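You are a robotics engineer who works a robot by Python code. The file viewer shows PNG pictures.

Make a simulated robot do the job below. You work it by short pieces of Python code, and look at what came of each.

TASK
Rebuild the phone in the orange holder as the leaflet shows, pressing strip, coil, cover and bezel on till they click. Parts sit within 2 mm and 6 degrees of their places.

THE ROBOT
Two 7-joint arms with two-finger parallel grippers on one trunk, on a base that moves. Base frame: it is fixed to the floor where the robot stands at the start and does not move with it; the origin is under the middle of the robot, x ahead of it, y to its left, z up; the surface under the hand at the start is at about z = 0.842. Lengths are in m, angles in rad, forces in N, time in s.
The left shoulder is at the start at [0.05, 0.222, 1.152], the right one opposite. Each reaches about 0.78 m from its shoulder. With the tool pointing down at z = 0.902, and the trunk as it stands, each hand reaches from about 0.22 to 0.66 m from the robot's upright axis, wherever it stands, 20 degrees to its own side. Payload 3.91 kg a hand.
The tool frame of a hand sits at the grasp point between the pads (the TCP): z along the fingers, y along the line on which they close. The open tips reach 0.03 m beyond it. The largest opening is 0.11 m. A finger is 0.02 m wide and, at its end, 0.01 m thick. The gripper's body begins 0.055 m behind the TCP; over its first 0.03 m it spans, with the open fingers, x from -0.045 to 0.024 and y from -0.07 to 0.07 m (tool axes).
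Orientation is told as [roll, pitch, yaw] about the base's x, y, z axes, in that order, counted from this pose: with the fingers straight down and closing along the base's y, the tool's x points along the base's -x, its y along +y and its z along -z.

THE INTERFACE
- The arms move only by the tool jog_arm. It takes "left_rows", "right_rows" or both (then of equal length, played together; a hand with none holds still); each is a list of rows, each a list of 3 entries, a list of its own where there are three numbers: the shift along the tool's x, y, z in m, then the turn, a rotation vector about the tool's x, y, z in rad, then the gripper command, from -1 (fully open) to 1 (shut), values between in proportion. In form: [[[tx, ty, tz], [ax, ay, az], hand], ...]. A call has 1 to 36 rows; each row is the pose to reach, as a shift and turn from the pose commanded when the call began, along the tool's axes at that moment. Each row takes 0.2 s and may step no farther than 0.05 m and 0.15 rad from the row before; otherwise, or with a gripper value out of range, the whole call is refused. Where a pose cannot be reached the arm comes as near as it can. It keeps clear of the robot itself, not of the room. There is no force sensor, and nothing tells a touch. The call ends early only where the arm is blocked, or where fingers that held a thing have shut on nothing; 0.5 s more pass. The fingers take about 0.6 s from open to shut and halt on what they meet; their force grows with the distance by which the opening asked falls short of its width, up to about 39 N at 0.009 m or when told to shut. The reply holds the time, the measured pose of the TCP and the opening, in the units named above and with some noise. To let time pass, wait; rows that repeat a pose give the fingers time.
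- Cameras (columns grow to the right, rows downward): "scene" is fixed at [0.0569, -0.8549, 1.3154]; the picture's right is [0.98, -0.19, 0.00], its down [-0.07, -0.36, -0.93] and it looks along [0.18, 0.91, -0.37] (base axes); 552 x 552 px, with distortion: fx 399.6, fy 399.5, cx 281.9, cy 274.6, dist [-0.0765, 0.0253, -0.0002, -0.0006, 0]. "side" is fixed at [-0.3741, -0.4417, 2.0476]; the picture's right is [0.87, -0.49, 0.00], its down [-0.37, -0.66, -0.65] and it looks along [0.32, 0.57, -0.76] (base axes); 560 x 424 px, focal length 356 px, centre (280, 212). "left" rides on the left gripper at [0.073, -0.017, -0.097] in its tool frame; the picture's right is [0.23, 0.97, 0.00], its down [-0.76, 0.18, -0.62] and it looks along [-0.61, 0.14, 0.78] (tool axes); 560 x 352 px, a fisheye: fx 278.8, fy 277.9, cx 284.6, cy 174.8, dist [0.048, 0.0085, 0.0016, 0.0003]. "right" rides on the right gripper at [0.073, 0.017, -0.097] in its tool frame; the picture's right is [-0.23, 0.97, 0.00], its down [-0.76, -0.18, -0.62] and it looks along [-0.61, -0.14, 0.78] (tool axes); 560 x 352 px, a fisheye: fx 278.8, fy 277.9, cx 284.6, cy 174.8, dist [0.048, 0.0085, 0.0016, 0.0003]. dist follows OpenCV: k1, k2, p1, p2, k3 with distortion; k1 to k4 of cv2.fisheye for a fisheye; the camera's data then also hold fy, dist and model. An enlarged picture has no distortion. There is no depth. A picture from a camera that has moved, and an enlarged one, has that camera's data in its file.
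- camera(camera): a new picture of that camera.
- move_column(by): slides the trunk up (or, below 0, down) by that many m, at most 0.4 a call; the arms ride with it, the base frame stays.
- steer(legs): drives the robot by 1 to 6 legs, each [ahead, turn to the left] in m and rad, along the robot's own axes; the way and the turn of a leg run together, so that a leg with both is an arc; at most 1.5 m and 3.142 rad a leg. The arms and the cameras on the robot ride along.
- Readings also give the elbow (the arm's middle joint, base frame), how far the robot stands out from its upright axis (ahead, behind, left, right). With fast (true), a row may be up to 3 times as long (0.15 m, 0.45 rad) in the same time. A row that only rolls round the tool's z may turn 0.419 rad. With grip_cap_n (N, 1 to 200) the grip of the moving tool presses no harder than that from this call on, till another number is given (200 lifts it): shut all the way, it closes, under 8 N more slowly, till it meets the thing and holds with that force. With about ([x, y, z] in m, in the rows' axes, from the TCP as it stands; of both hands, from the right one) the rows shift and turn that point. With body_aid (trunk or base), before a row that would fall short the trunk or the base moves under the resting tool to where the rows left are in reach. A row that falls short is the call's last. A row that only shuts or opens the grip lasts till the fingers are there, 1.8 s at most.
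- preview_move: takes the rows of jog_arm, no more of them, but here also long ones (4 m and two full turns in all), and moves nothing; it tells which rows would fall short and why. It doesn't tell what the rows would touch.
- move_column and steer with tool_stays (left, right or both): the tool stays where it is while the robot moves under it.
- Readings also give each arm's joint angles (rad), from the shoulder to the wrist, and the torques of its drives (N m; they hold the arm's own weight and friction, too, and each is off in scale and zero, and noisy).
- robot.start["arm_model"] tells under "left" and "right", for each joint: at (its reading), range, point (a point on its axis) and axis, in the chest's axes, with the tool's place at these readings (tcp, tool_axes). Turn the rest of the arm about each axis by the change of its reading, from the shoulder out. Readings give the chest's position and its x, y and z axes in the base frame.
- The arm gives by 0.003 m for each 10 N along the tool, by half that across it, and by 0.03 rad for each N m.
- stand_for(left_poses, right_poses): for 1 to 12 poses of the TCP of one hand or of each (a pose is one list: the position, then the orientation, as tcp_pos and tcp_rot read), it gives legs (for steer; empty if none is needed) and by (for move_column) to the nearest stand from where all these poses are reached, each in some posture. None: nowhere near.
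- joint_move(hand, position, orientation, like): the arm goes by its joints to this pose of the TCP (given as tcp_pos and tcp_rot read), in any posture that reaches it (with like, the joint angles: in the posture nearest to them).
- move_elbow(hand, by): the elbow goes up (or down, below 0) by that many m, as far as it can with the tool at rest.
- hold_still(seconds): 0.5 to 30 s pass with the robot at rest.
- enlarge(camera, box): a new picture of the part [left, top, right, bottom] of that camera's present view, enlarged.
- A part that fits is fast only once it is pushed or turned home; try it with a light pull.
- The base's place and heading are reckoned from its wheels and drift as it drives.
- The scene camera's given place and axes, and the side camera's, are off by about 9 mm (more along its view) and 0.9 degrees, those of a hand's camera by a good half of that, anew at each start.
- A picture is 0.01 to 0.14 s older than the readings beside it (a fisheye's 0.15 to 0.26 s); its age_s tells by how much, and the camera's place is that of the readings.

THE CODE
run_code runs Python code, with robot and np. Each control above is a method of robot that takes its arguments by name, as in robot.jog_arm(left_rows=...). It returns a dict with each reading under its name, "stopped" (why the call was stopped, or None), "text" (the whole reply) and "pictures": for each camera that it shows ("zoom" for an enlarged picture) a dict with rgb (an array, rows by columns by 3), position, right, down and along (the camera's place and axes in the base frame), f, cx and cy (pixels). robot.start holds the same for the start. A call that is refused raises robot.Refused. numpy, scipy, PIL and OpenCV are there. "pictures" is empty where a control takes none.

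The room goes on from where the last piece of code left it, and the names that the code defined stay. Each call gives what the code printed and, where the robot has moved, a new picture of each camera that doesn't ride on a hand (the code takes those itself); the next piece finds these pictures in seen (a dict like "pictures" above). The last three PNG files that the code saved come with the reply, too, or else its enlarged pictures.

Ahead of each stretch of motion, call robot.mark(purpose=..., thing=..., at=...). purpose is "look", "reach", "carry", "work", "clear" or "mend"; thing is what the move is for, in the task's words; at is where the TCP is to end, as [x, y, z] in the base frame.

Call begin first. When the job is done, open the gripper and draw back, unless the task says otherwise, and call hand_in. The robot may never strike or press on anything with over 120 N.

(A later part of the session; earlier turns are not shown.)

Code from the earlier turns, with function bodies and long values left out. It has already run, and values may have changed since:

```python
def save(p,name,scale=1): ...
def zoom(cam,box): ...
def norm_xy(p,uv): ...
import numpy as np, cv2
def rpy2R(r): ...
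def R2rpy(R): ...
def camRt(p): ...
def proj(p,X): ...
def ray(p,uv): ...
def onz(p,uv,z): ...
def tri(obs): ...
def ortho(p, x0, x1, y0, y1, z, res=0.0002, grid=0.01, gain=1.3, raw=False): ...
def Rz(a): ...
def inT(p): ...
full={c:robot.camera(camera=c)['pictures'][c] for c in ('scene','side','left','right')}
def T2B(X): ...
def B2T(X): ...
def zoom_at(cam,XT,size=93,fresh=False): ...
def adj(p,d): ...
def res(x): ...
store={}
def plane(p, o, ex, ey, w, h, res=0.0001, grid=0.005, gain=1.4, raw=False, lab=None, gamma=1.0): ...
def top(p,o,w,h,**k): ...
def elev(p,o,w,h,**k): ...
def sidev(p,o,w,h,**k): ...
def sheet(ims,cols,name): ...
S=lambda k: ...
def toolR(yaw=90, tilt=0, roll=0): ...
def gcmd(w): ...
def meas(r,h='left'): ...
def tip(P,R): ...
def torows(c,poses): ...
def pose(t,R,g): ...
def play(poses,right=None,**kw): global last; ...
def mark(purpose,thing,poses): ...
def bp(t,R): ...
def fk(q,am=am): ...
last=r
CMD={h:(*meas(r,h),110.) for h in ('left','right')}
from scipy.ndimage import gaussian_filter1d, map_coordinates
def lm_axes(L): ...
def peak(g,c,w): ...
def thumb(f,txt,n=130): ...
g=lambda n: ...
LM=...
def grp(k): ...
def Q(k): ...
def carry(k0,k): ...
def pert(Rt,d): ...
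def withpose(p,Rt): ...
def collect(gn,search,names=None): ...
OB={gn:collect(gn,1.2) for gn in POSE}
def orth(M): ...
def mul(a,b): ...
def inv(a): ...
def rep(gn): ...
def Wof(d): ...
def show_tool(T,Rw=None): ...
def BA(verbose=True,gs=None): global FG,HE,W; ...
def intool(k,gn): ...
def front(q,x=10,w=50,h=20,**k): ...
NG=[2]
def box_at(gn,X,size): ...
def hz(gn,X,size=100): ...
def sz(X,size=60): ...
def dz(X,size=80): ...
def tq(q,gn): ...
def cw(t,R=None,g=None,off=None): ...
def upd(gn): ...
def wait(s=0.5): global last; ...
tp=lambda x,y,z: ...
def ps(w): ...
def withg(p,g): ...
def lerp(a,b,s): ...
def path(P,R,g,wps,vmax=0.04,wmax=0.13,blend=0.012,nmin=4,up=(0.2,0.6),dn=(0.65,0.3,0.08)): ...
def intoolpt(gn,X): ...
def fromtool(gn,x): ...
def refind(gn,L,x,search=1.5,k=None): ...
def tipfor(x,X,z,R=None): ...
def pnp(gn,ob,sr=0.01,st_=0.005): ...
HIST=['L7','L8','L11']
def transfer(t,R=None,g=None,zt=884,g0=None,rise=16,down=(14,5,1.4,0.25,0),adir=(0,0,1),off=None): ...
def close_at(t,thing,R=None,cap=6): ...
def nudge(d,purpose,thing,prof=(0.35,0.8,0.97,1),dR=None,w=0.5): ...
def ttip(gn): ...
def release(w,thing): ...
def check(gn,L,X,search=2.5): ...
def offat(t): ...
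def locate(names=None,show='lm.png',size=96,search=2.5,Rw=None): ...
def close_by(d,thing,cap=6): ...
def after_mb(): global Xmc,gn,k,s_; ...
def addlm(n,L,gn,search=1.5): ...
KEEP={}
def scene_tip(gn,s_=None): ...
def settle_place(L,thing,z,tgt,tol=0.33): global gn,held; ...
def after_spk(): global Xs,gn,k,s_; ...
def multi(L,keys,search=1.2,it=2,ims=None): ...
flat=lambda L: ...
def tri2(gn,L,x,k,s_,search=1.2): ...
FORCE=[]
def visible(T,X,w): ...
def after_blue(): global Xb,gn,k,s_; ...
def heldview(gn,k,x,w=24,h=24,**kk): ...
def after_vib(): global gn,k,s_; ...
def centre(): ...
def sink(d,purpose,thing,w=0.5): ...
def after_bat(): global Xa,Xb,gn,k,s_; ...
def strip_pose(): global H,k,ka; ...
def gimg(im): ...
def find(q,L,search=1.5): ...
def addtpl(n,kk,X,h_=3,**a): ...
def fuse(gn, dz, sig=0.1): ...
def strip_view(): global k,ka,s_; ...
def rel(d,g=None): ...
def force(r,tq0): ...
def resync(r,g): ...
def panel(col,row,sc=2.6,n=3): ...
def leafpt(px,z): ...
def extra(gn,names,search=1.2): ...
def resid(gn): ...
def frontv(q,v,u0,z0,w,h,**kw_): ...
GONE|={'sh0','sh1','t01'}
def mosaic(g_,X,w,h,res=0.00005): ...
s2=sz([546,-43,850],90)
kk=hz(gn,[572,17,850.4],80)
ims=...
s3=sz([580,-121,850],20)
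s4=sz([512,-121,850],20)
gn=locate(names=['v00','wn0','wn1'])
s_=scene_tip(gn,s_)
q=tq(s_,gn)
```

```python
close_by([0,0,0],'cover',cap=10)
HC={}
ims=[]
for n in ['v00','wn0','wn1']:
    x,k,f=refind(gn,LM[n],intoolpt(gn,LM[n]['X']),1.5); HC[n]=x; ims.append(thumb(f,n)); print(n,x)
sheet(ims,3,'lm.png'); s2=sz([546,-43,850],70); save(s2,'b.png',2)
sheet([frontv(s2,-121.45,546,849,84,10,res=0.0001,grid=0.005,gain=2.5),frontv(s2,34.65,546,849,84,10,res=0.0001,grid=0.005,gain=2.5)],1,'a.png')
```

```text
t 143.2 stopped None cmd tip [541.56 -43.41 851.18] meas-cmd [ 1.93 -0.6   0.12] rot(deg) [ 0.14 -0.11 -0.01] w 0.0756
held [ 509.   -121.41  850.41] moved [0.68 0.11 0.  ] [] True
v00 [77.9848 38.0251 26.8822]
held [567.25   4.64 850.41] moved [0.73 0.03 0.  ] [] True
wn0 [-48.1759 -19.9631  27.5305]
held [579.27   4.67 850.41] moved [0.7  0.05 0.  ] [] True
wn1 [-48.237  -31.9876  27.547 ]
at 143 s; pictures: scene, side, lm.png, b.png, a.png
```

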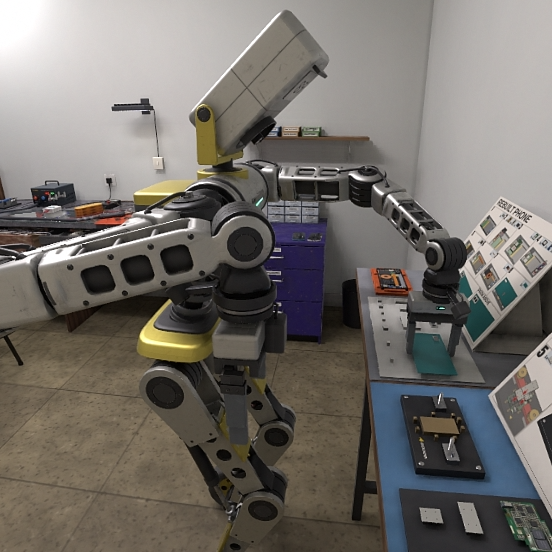

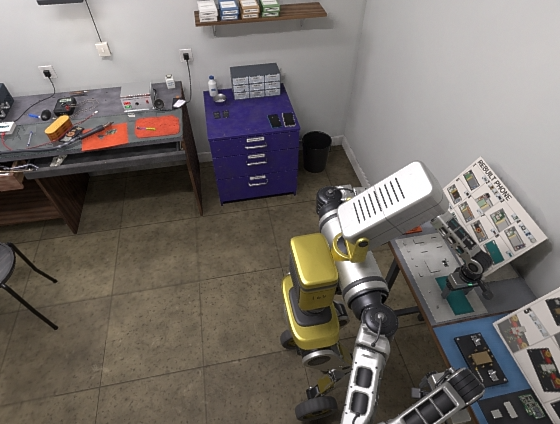

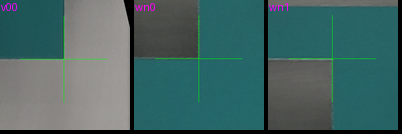

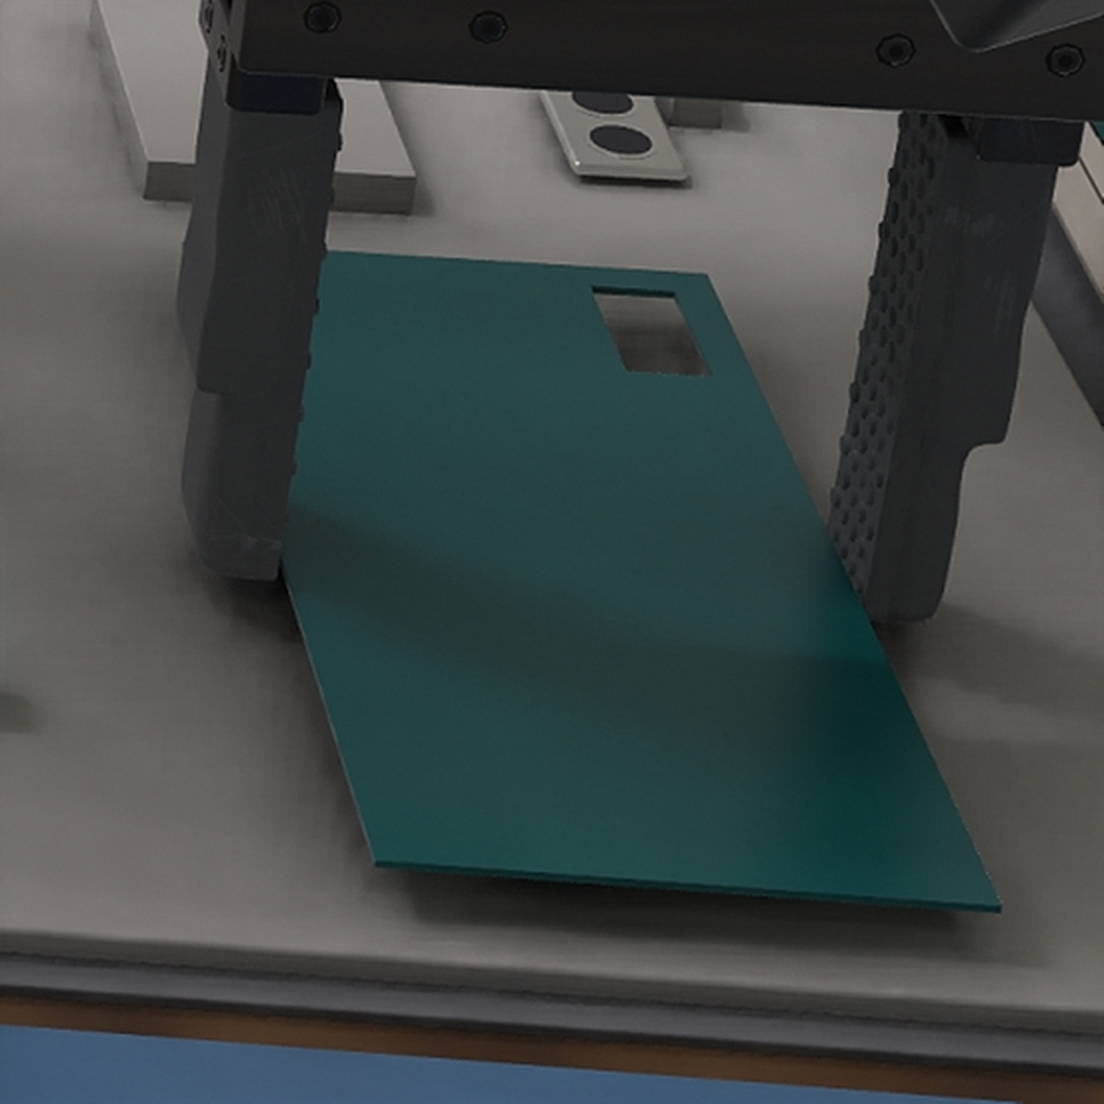

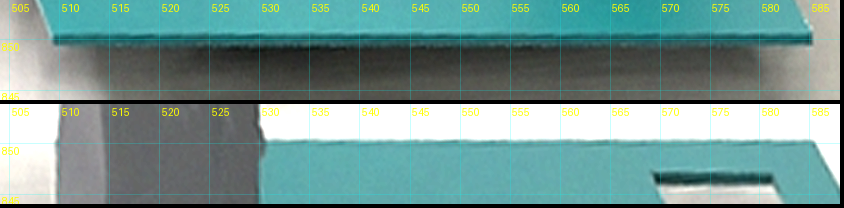

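```python
GONE|={'v00','v01','v10','v11','wn0','wn1','fcP','earP','rl0P','rl1P','spkP','t11','mAh','f01','f11'}
held=np.array([-0.13,0.02,27.28]); tgt=np.array([514.36,355.0]); Rv=toolR(tilt=0.27)
t_=tipfor(held,tgt,861.5,Rv); print(t_)
pl=transfer(t_,Rv,zt=880,rise=16,down=(8,3,1,0.2,0))
print(len(pl),robot.preview_move(left_rows=torows(CMD['left'],pl))['text'][:300])
mark('carry','cover',pl); play(pl); wait(0.5)
FORCE[:]=['hb00','hb01','hb11']
try:
    gn=locate(names=['hb00','hb01','hb11'],Rw=Rv); resid(gn)
except Exception as e: print(e); gn='L%d'%NG[0]
save(full['left'],'a.png',2); s2=sz([514,355,858],56); save(s2,'b.png',2)
```

```text
[np.float64(514.38), np.float64(354.88281909401405), 861.5]
18 every row is in reach
t 147.0 stopped None cmd tip [510.29 354.07 864.94] meas-cmd [-0.36 -0.92  0.36] rot(deg) [-0.13  0.01 -0.01] w 0.0756
t 147.5 meas-cmd [-0.24 -1.11  0.46] w 0.0756
L78 ['hb01'] rms mm 0.0 sd [0.54 0.9  1.09]
tip [514.1  354.92 860.94] rot deg [ 0.1  -0.09 -0.02]
true-cmd [ 3.81  0.85 -4.  ] [-0.1  -0.14  0.05]
  hb01 [-0. -0.]
at 148 s; pictures: scene, side, lm.png, a.png, b.png
```

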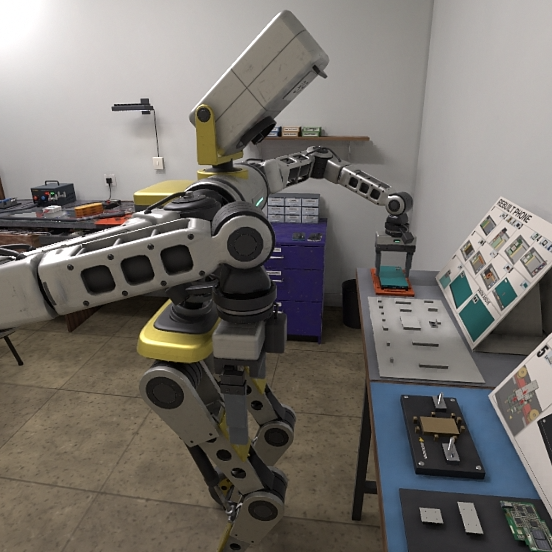

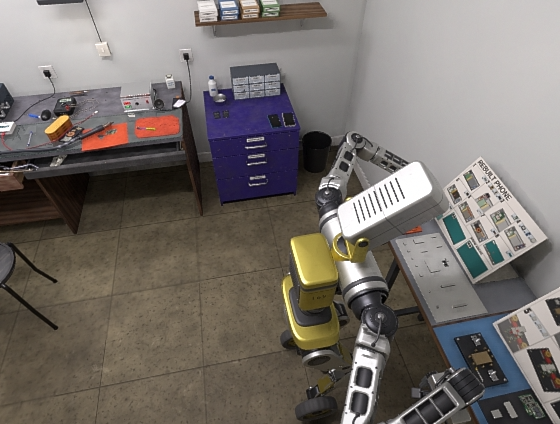

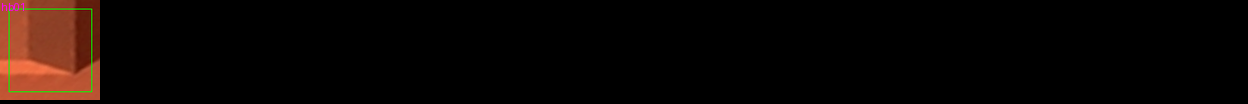

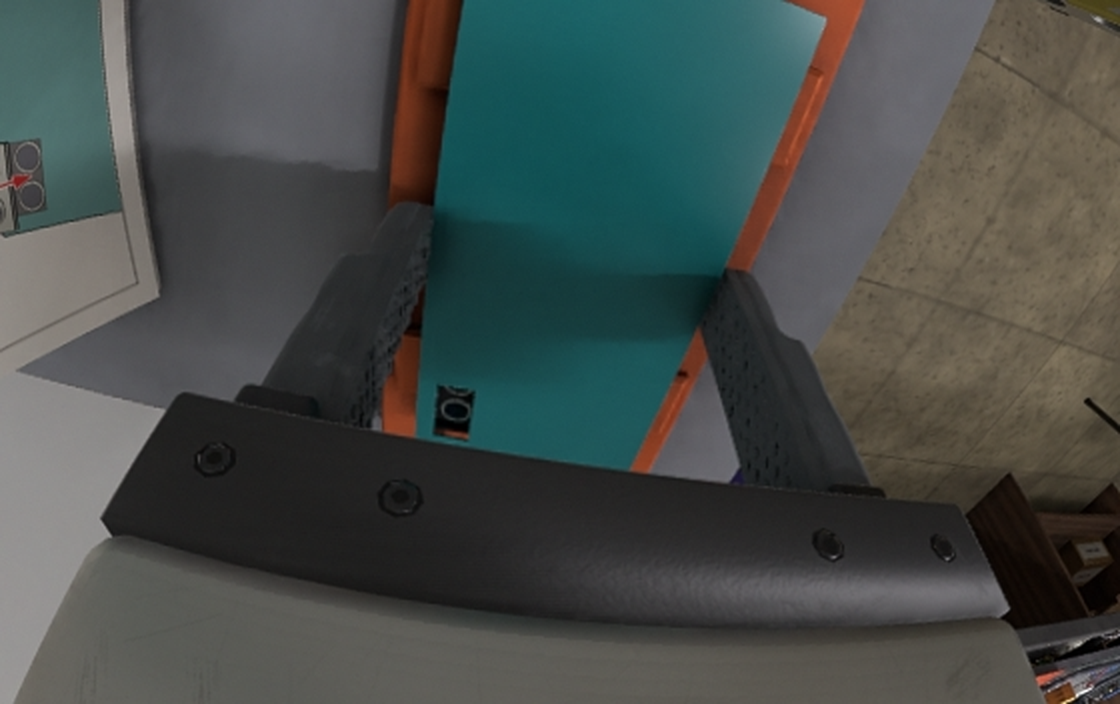

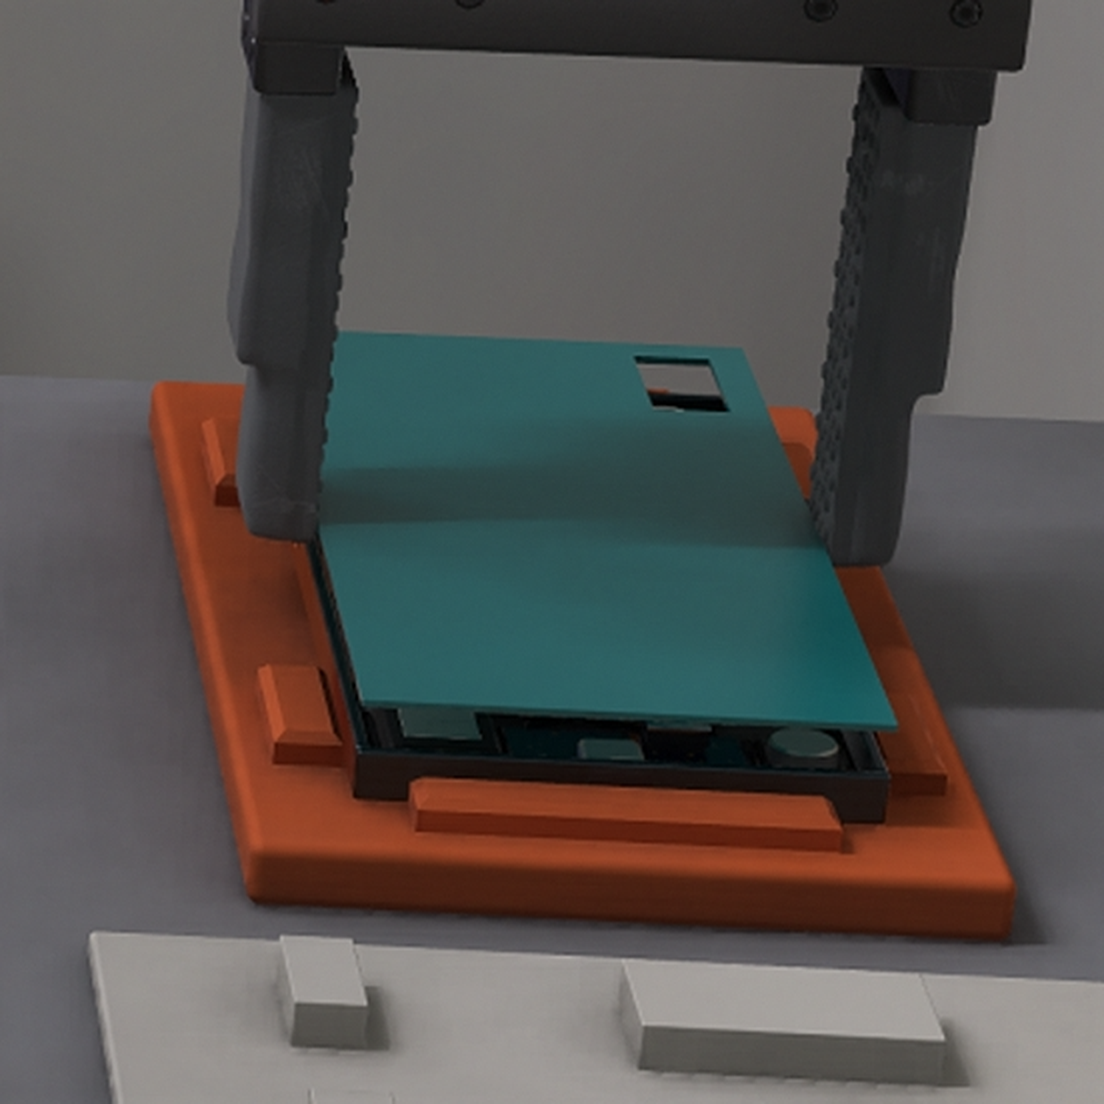

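```python
GONE-={'rl1P'}; FORCE[:]=['hb00','hb01','hb11','rl1P']
gn=locate(names=['hb00','hb01','hb11','rl1P'],Rw=Rv,search=1.5); resid(gn); scene_tip(gn,s2)
def blocks(gn):
    ims=[]
    for X in ([470,314,853],[470,396,853],[470,290,853],[559,314,853],[559,396,853],[540,420,855.6]):
        kk=hz(gn,X,80); ims.append(top(Q(kk),X,20,18,res=0.00005,grid=0.002,gain=2.2))
    sheet(ims,3,'a.png')
def cover_now(gn):
    for n in HC:
        x,k,f=refind(gn,LM[n],HC[n],1.2)
    P=fromtool(gn,held); print('centre',np.round(P,2),'err',np.round(P[:2]-tgt,2))
blocks(gn); cover_now(gn)
s3=sz([514,277,858],40); s4=sz([530,433,860],40)
sheet([frontv(s3,277,514.4,858,90,20,res=0.00008,grid=0.002,gain=2.5),frontv(s4,433,514.4,858,90,20,res=0.00008,grid=0.002,gain=2)],1,'b.png')
```

```text
L79 ['hb01', 'rl1P'] rms mm 0.024 sd [0.11 0.2  0.2 ]
tip [514.31 354.49 861.24] rot deg [ 0.09 -0.05 -0.06]
true-cmd [ 4.02  0.42 -3.7 ] [-0.11 -0.1   0.01]
  hb01 [ 0.05 -0.1 ]  rl1P [-0.01  0.02]
scene says tip higher by [(0.08, 4.2), (0.1, 3.3)]
held [476.17 276.52 863.84] moved [-0.03 -0.01  0.  ] [] True
held [534.32 402.65 864.03] moved [-0.    0.02  0.  ] [] True
held [546.38 402.66 864.03] moved [ 0.03 -0.02  0.  ] [] True
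centre [514.29 354.61 863.96] err [-0.07 -0.39]
at 148 s; pictures: lm.png, a.png, b.png
```

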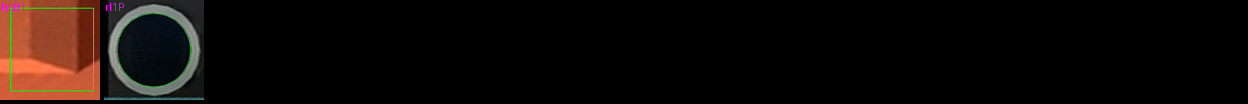

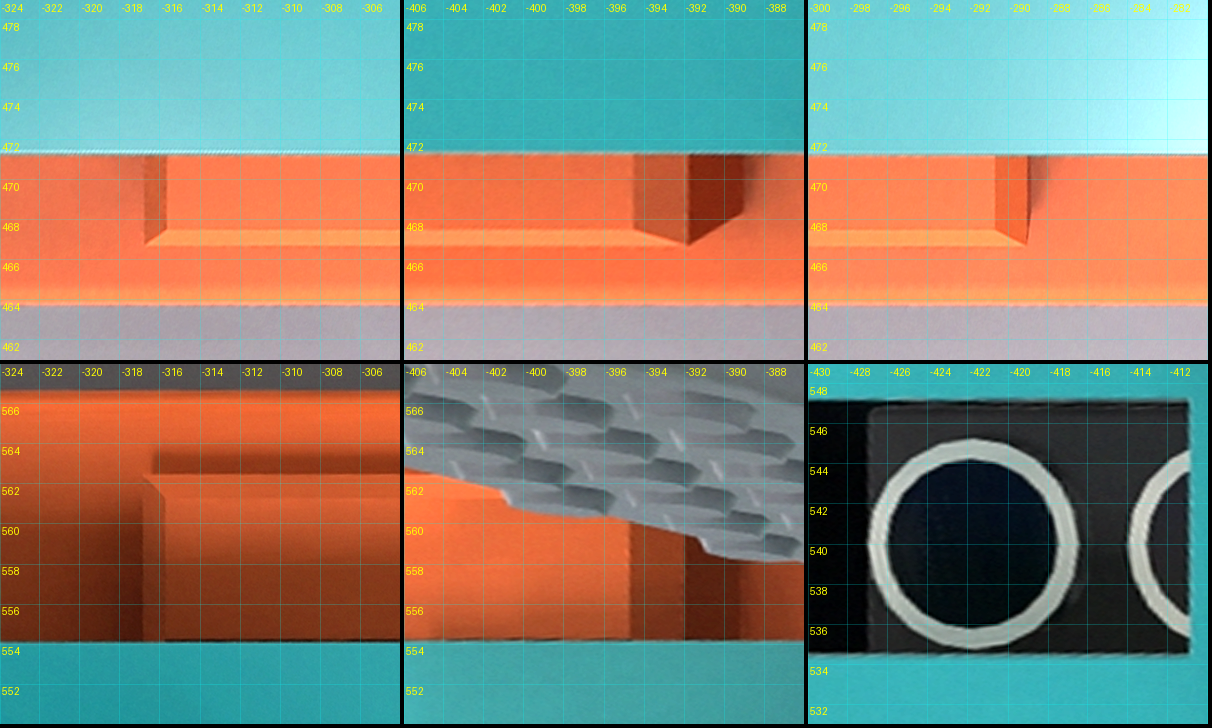

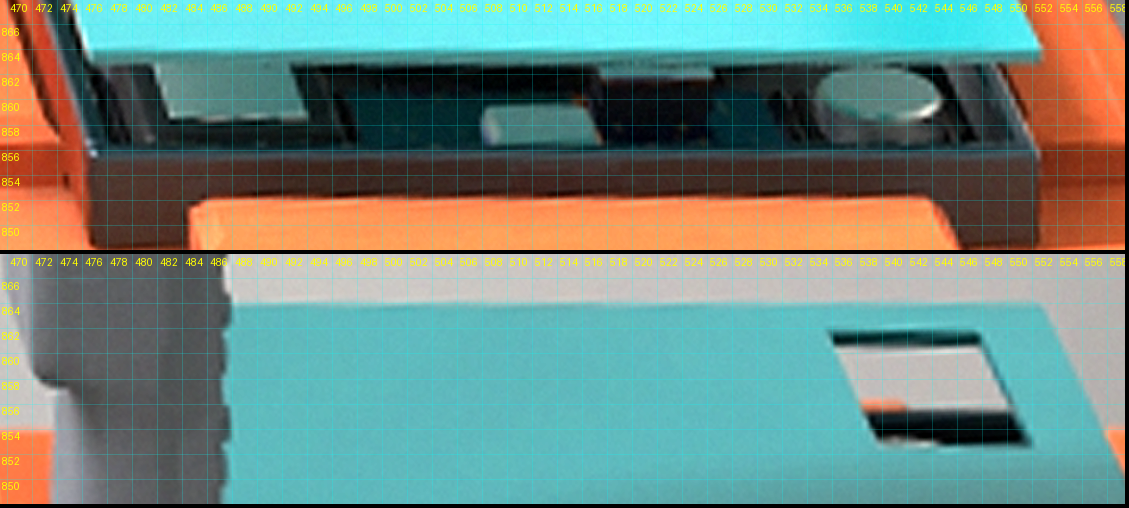

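```python
ks=[k_ for k_ in store if grp(k_)==gn]
def manual(gn,n,X,obs,w=1.5):
    X=np.array(X,float); LM[n]=dict(k='tpl',s=2,X=X,T=np.zeros((80,80),'float32'),w=w); GONE.add(n); kk=hz(gn,X,80); OB[gn].append((kk,n,dict(uv=proj(Q(kk),np.r_[obs,X[2]]/1000)))); return kk
man=[('p0',[467.5,315.45,853],[467.5,315.65]),('p1',[467.5,290.45,853],[467.5,290.7]),('p2',[561.4,315.45,853],[561.3,315.72]),('p3',[467.5,394.6,853],[467.5,394.5])]
kks=[manual(gn,*m) for m in man]; fuse(gn,0.09); resid(gn)
for m,kk in zip(man,kks): addtpl(m[0],kk,np.array(m[1])+[0.6 if m[1][0]<500 else -0.3,0,0],2.4,w=1.5); GONE.discard(m[0])
HIST.append(gn); e=fromtool(gn,held)[:2]-tgt; print(e)
sink(np.r_[-e,856.4-ttip(gn)[2]],'carry','cover')
HB=['p0','p1','p2','p3','rl1P']; FORCE[:]=HB+['rl0P']
gn=locate(names=HB,Rw=Rv,search=1.5); resid(gn); s2=sz([514,355,858],56); scene_tip(gn,s2); cover_now(gn); blocks(gn)
s3=sz([514,277,858],40); s4=sz([530,433,860],40)
sheet([frontv(s3,277,514.4,856,90,14,res=0.00008,grid=0.002,gain=2.5),frontv(s4,433,514.4,856,90,14,res=0.00008,grid=0.002,gain=2)],1,'b.png')
```

```text
tip [514.38 354.24 861.44] rot deg [ 0.4  -0.02 -0.06]
  hb01 [-0.   -0.14]  rl1P [0.07 0.03]  p0 [-0.02  0.  ]  p1 [-0.01  0.01]  p2 [0.   0.06]  p3 [-0.06 -0.14]
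[ 0.004  -0.6478]
t 148.6 stopped None cmd tip [510.29 354.72 859.9 ] meas-cmd [-0.17 -0.68  1.1 ] rot(deg) [-0.13 -0.11 -0.01] w 0.0756
t 149.1 meas-cmd [-0.17 -0.68  1.  ] w 0.0756
L80 ['p0', 'p1', 'p2', 'p3', 'rl1P'] rms mm 0.014 sd [0.06 0.05 0.06]
tip [514.49 354.71 856.29] rot deg [ 0.05 -0.11 -0.06]
true-cmd [ 4.2  -0.01 -3.61] [-0.15 -0.16  0.01]
  p0 [-0.02  0.  ]  p1 [-0.02  0.01]  p2 [0.01 0.02]  p3 [ 0.01 -0.06]  rl1P [ 0.02 -0.  ]
scene says tip higher by [(0.2, 1.3), (0.07, 2.9)]
held [476.35 276.74 858.9 ] moved [-0.03 -0.01  0.  ] [] True
held [534.49 402.87 859.06] moved [-0.    0.02  0.  ] [] True
held [546.52 402.88 859.07] moved [ 0.   -0.02  0.  ] [] True
centre [514.46 354.83 859.01] err [ 0.1  -0.17]
at 149 s; pictures: scene, side, lm.png, a.png, b.png
```

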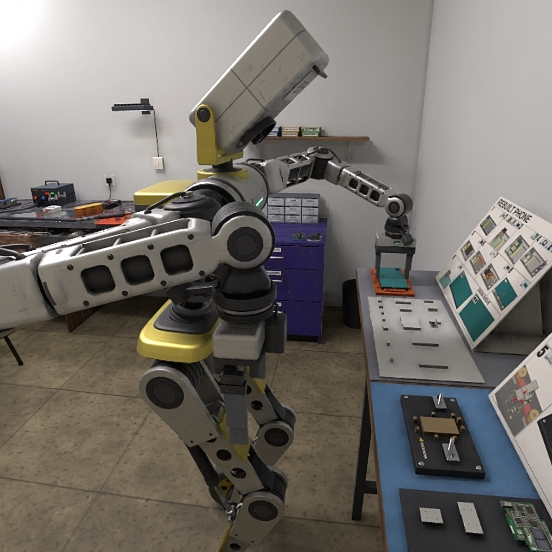

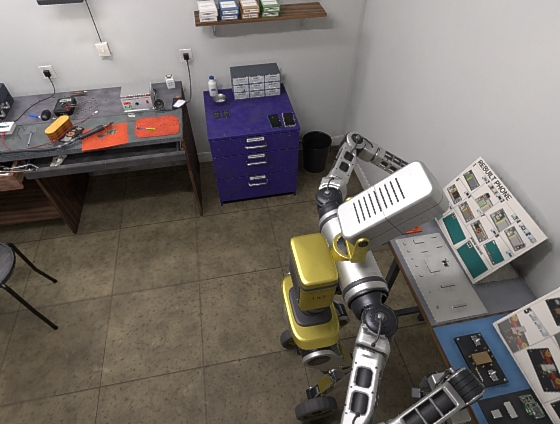

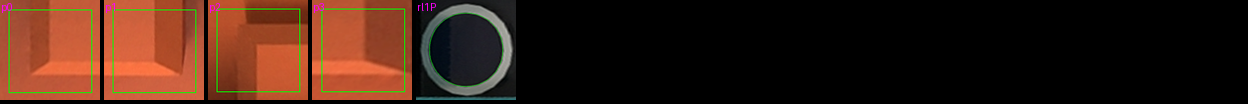

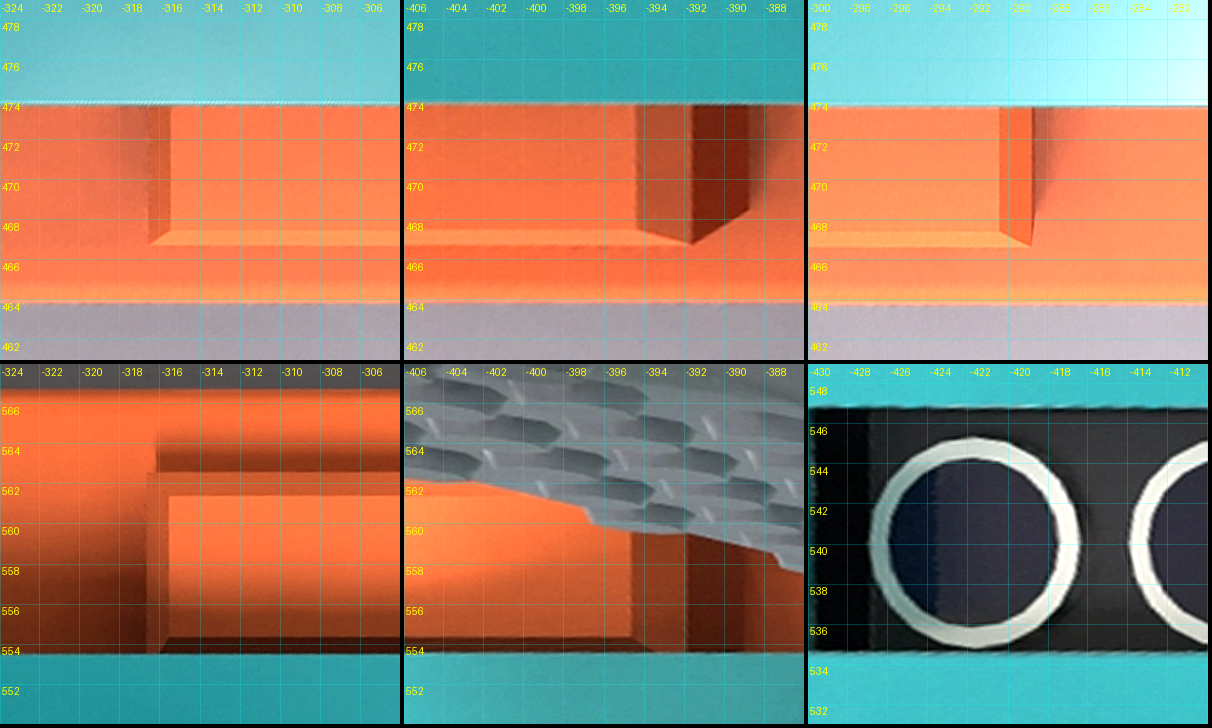

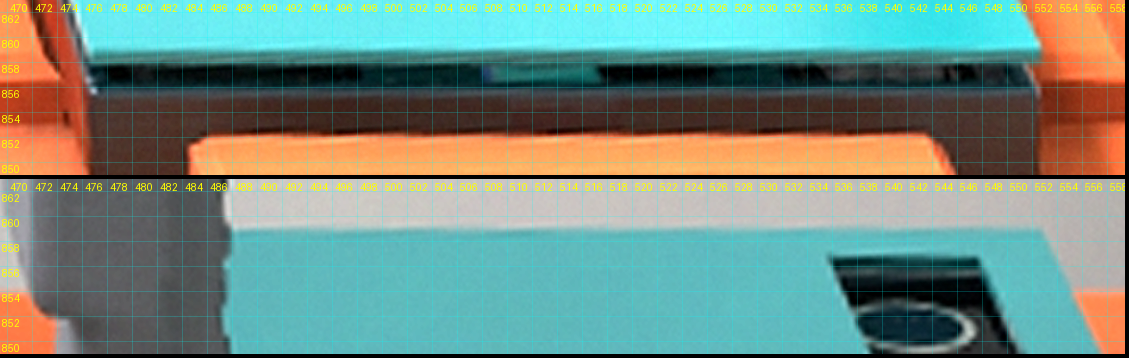

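```python
HIST.append(gn)
release(82,'cover'); wait(0.5)
CV={'v00':np.array([476.36,276.95]),'wn0':np.array([534.36,403.0]),'wn1':np.array([546.4,403.0])}
def cover_seat(gn,z,names=CV):
    for n in names:
        L=dict(LM[n],X=np.r_[CV[n],z]); kk=hz(gn,L['X'],96); f=find(Q(kk),L,1.5); print(n,f and (np.round(f['d'],2),f['ok']))
    s3=sz([514,277,858],40); s4=sz([520,433,860],40)
    sheet([frontv(s3,277,514.4,856,90,14,res=0.00008,grid=0.002,gain=2.5),frontv(s4,433,514.4,856,90,14,res=0.00008,grid=0.002,gain=2)],1,'b.png')
    out=[]
    for q,v in ((s3,277),(s4,433)):
        for u in (480,495,533,549):
            I=frontv(q,v,u,z,3,6,res=0.00005,raw=True).astype(float).mean(1); G=gaussian_filter1d(I,2,axis=0,order=1)
            G=-G[:,1] if v==277 else -G[:,0]; out.append(round(z+(59.5-np.argmax(G))*0.05,2))
    print('top edge z near',out[:4],'far',out[4:])
cover_seat(gn,858.2)
```

```text
t 149.7 stopped None cmd tip [510.29 354.72 859.9 ] meas-cmd [-0.17 -0.36  0.9 ] rot(deg) [-0.13 -0.11 -0.01] w 0.0823
t 150.2 meas-cmd [-0.2  -0.27  0.9 ] w 0.0823
v00 (array([ 0.1 , -1.21,  0.  ]), True)
wn0 (array([ 0.26, -1.05,  0.  ]), True)
wn1 (array([ 0.27, -1.06,  0.  ]), True)
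top edge z near [np.float64(857.08), np.float64(858.22), np.float64(857.18), np.float64(857.18)] far [np.float64(855.48), np.float64(858.28), np.float64(858.42), np.float64(858.32)]
at 150 s; pictures: scene, side, b.png
```

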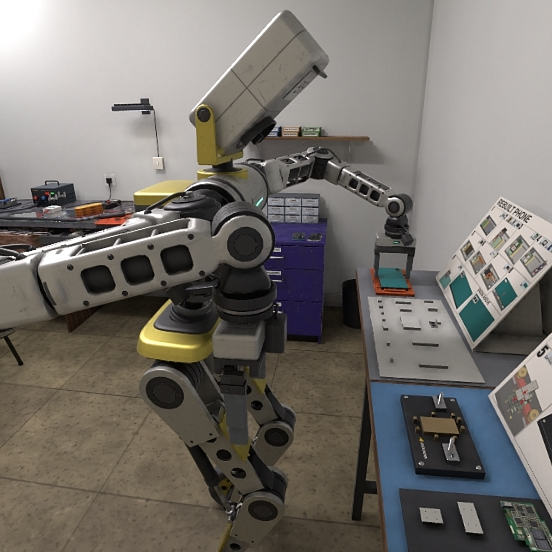

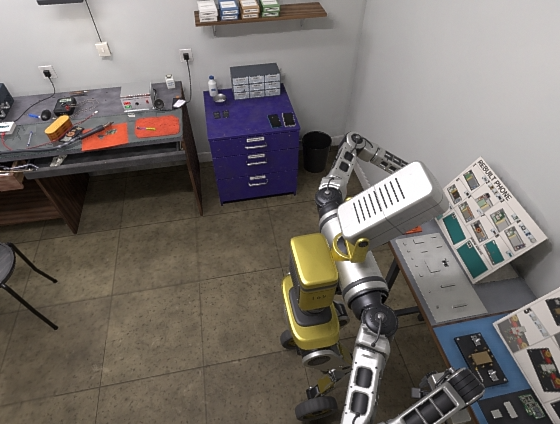

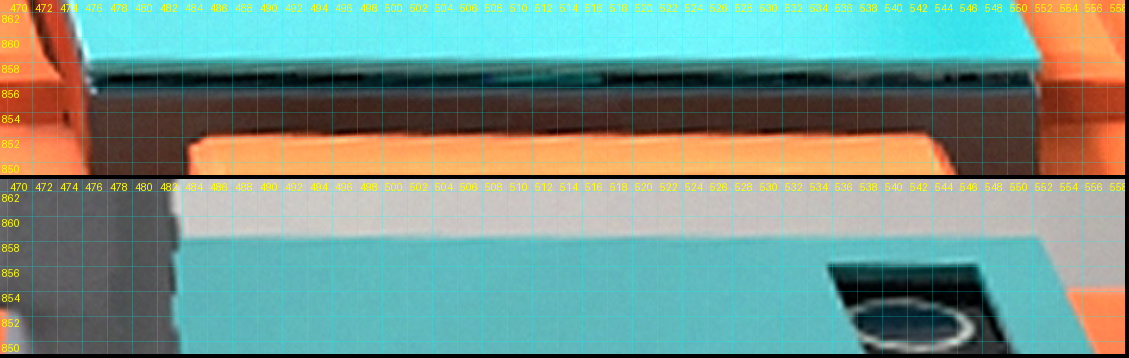

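```python
gn=locate(names=HB,Rw=Rv,search=1.8); resid(gn); cover_seat(gn,858.25)
```

```text
L81 ['p0', 'p1', 'p2', 'p3', 'rl1P'] rms mm 0.015 sd [0.06 0.05 0.06]
tip [514.36 355.69 856.31] rot deg [ 0.08 -0.07 -0.04]
true-cmd [ 4.07  0.97 -3.59] [-0.12 -0.12  0.03]
  p0 [ 0.01 -0.01]  p1 [ 0.01 -0.01]  p2 [-0.02  0.01]  p3 [ 0.   -0.05]  rl1P [0.01 0.03]
v00 (array([ 0.04, -0.25,  0.  ]), True)
wn0 (array([ 0.12, -0.07,  0.  ]), True)
wn1 (array([ 0.1 , -0.06,  0.  ]), True)
top edge z near [np.float64(857.08), np.float64(858.22), np.float64(857.18), np.float64(857.18)] far [np.float64(855.48), np.float64(858.28), np.float64(858.42), np.float64(858.32)]
at 150 s; pictures: lm.png, b.png
```

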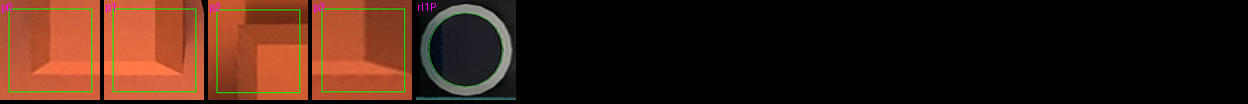

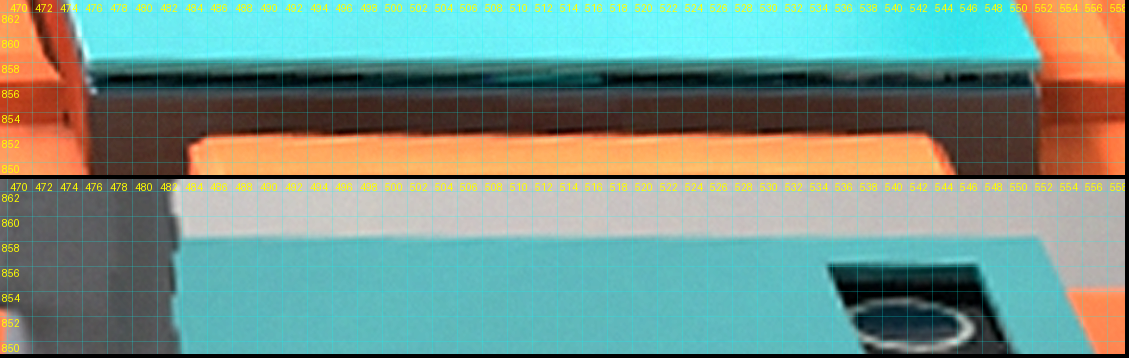

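```python
d=np.array([0,-0.4,0])
pl=[rel([0,0,2]),rel([0,0,6]),rel(d*0.5+[0,0,7.5],24),rel(d+[0,0,7.2],24),rel(d+[0,0,6.3],24),rel(d+[0,0,5.2],24),rel(d+[0,0,4],24)]
mark('reach','cover',pl); play(pl,grip_cap_n=20)
tq0=np.array(last['left_joint torques'])
pl=[rel([0,0,-h]) for h in (1.5,3.5,6,8.5,11,13.3,14.8,15.2)]
mark('work','cover',pl); play(pl); force(last,tq0)
GONE-={'rl0P'}; HB=['p0','p1','p2','p3','rl1P','rl0P','hb11']; FORCE[:]=['p0','p1','p2','rl1P','rl0P']
gn=locate(names=HB,Rw=Rv,search=1.8); resid(gn); cover_seat(gn,857.05)
s2=sz([514,355,858],56); save(s2,'a.png',2)
```

```text
t 152.1 stopped None cmd tip [510.29 354.32 863.9 ] meas-cmd [-0.07  0.16 -0.8 ] rot(deg) [-0.18  0.01  0.1 ] w 0.0472
t 153.8 stopped None cmd tip [510.29 354.32 848.7 ] meas-cmd [-0.84  0.7  11.6 ] rot(deg) [-0.01 -0.22  0.05] w 0.0242
force by hand (robot axes) [  6.6  -1.5 -26.6] resid [-0.27  0.24  0.4  -0.    0.04  0.25 -0.1 ]
L82 ['hb11', 'p0', 'p1'] rms mm 0.024 sd [0.09 0.07 0.14]
tip [513.38 354.58 857.2 ] rot deg [-0.03 -0.26  0.12]
true-cmd [3.09 0.26 8.5 ] [-0.23 -0.31  0.19]
  p0 [-0.04  0.04]  p1 [ 0.01 -0.01]  hb11 [ 0.03 -0.09]
v00 (array([ 0.15, -0.19,  0.  ]), True)
wn0 (array([-0.2, -0.2,  0. ]), False)
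wn1 (array([ 1.42, -1.04,  0.  ]), False)
top edge z near [np.float64(856.92), np.float64(856.92), np.float64(856.97), np.float64(857.02)] far [np.float64(857.02), np.float64(857.18), np.float64(857.08), np.float64(856.18)]
at 154 s; pictures: scene, side, lm.png, b.png, a.png
```

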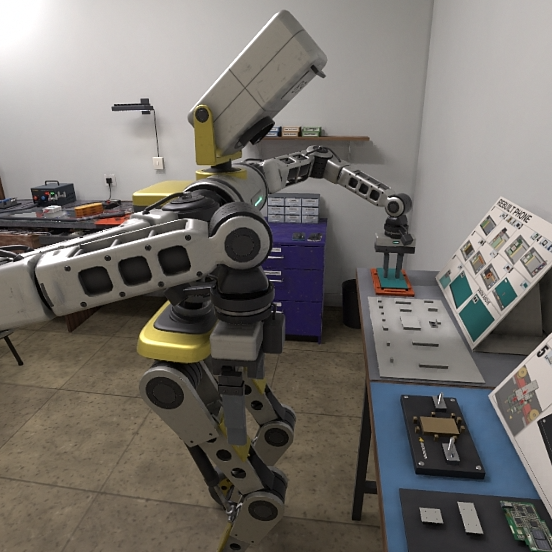

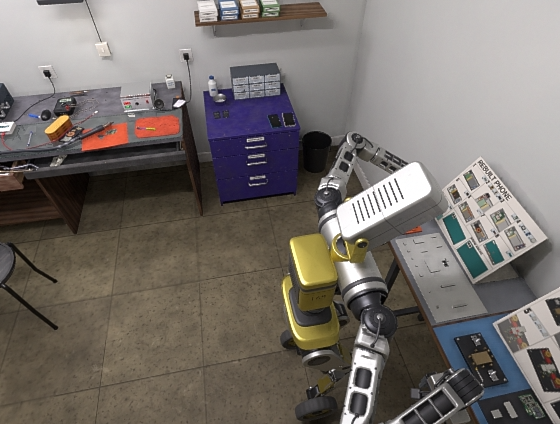

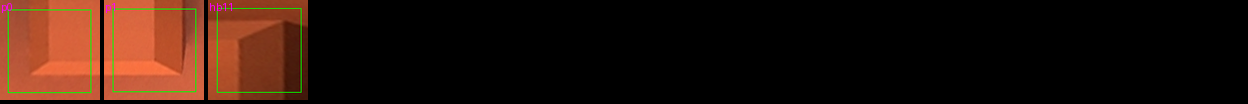

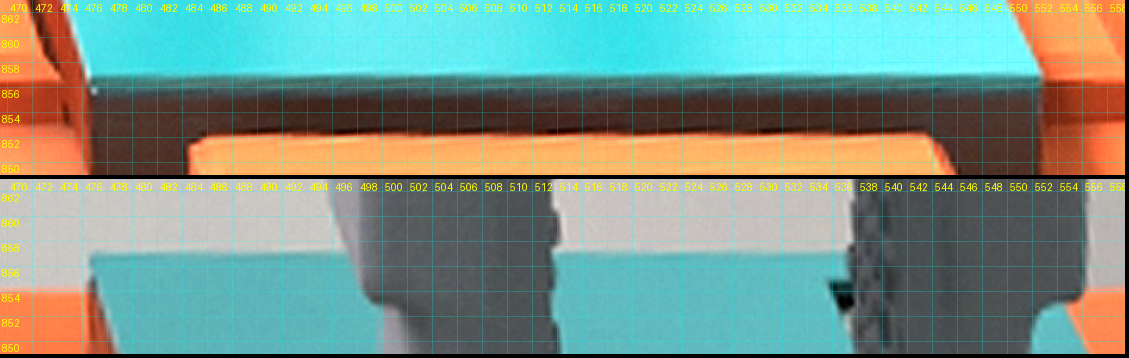

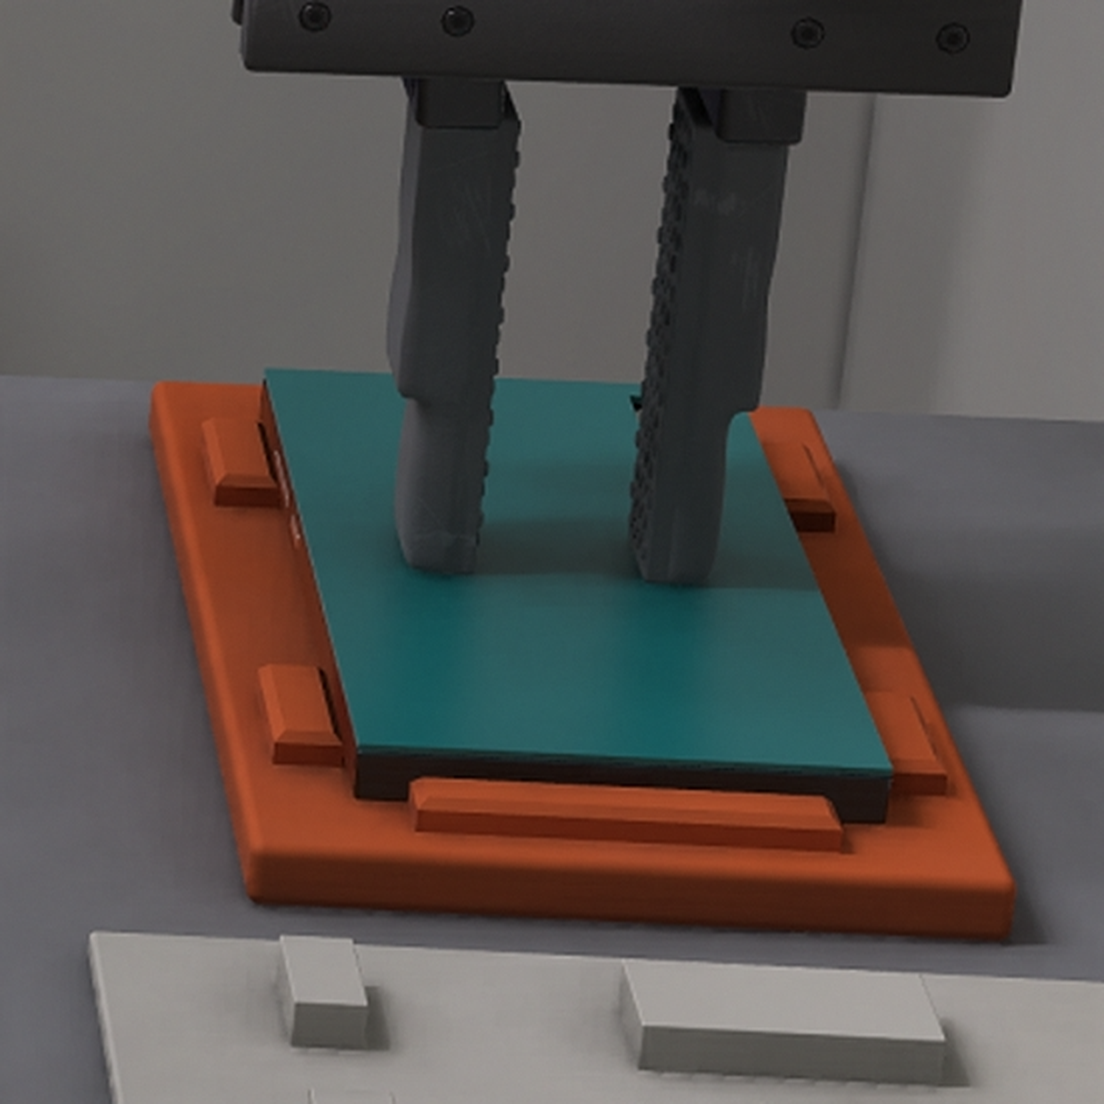

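```python
print({k_:(v_ if isinstance(v_,str) else type(v_)) for k_,v_ in KEEP.items()}); print(LM['z0'],LM['z1'])
ims=[]
for n in ['bez','bez2','bez_low']:
    q=KEEP[n]; q=Q(q) if isinstance(q,str) else q
    print(n,np.round(q['t']*1000)); ims.append(top(q,[589,95,845.93],48,36,res=0.00008,gain=1.4))
s5=sz([589,92,845],26); ims.append(top(s5,[589,95,849.2],48,36,res=0.00008,gain=1.6))
sheet(ims,2,'a.png'); save(s5,'b.png',2)
sheet([frontv(s5,76,586,845,36,12,res=0.00004,grid=0.002,gain=1.8)],1,'c.png')
```

```text
{'win': 'L28_5', 'bez': 'L28_6', 'b00': 'L28_7', 'b10': 'L28_8', 'coil_low': 'L37_4', 'coil_low2': 'L37_5', 'bez_low': 'L37_6', 'win2': 'L48_6', 'bez2': 'L48_7', 'cov_n': 'L55_2', 'cov_n0': 'L55_3', 'hb11': 'L68_16', 'hb00': 'L68_17', 'hb00b': 'L72_10', 'hb11b': 'L72_11', 'hb01': 'L72_12'}
{'k': 'circ', 's': 4.64, 'X': array([584.2108,  83.55  , 845.9263])} {'k': 'circ', 's': 4.64, 'X': array([584.1979,  96.5515, 845.9251])}
bez [486. -12. 979.]
bez2 [548.  18. 978.]
bez_low [549.  22. 896.]
at 154 s; pictures: a.png, b.png, c.png
```

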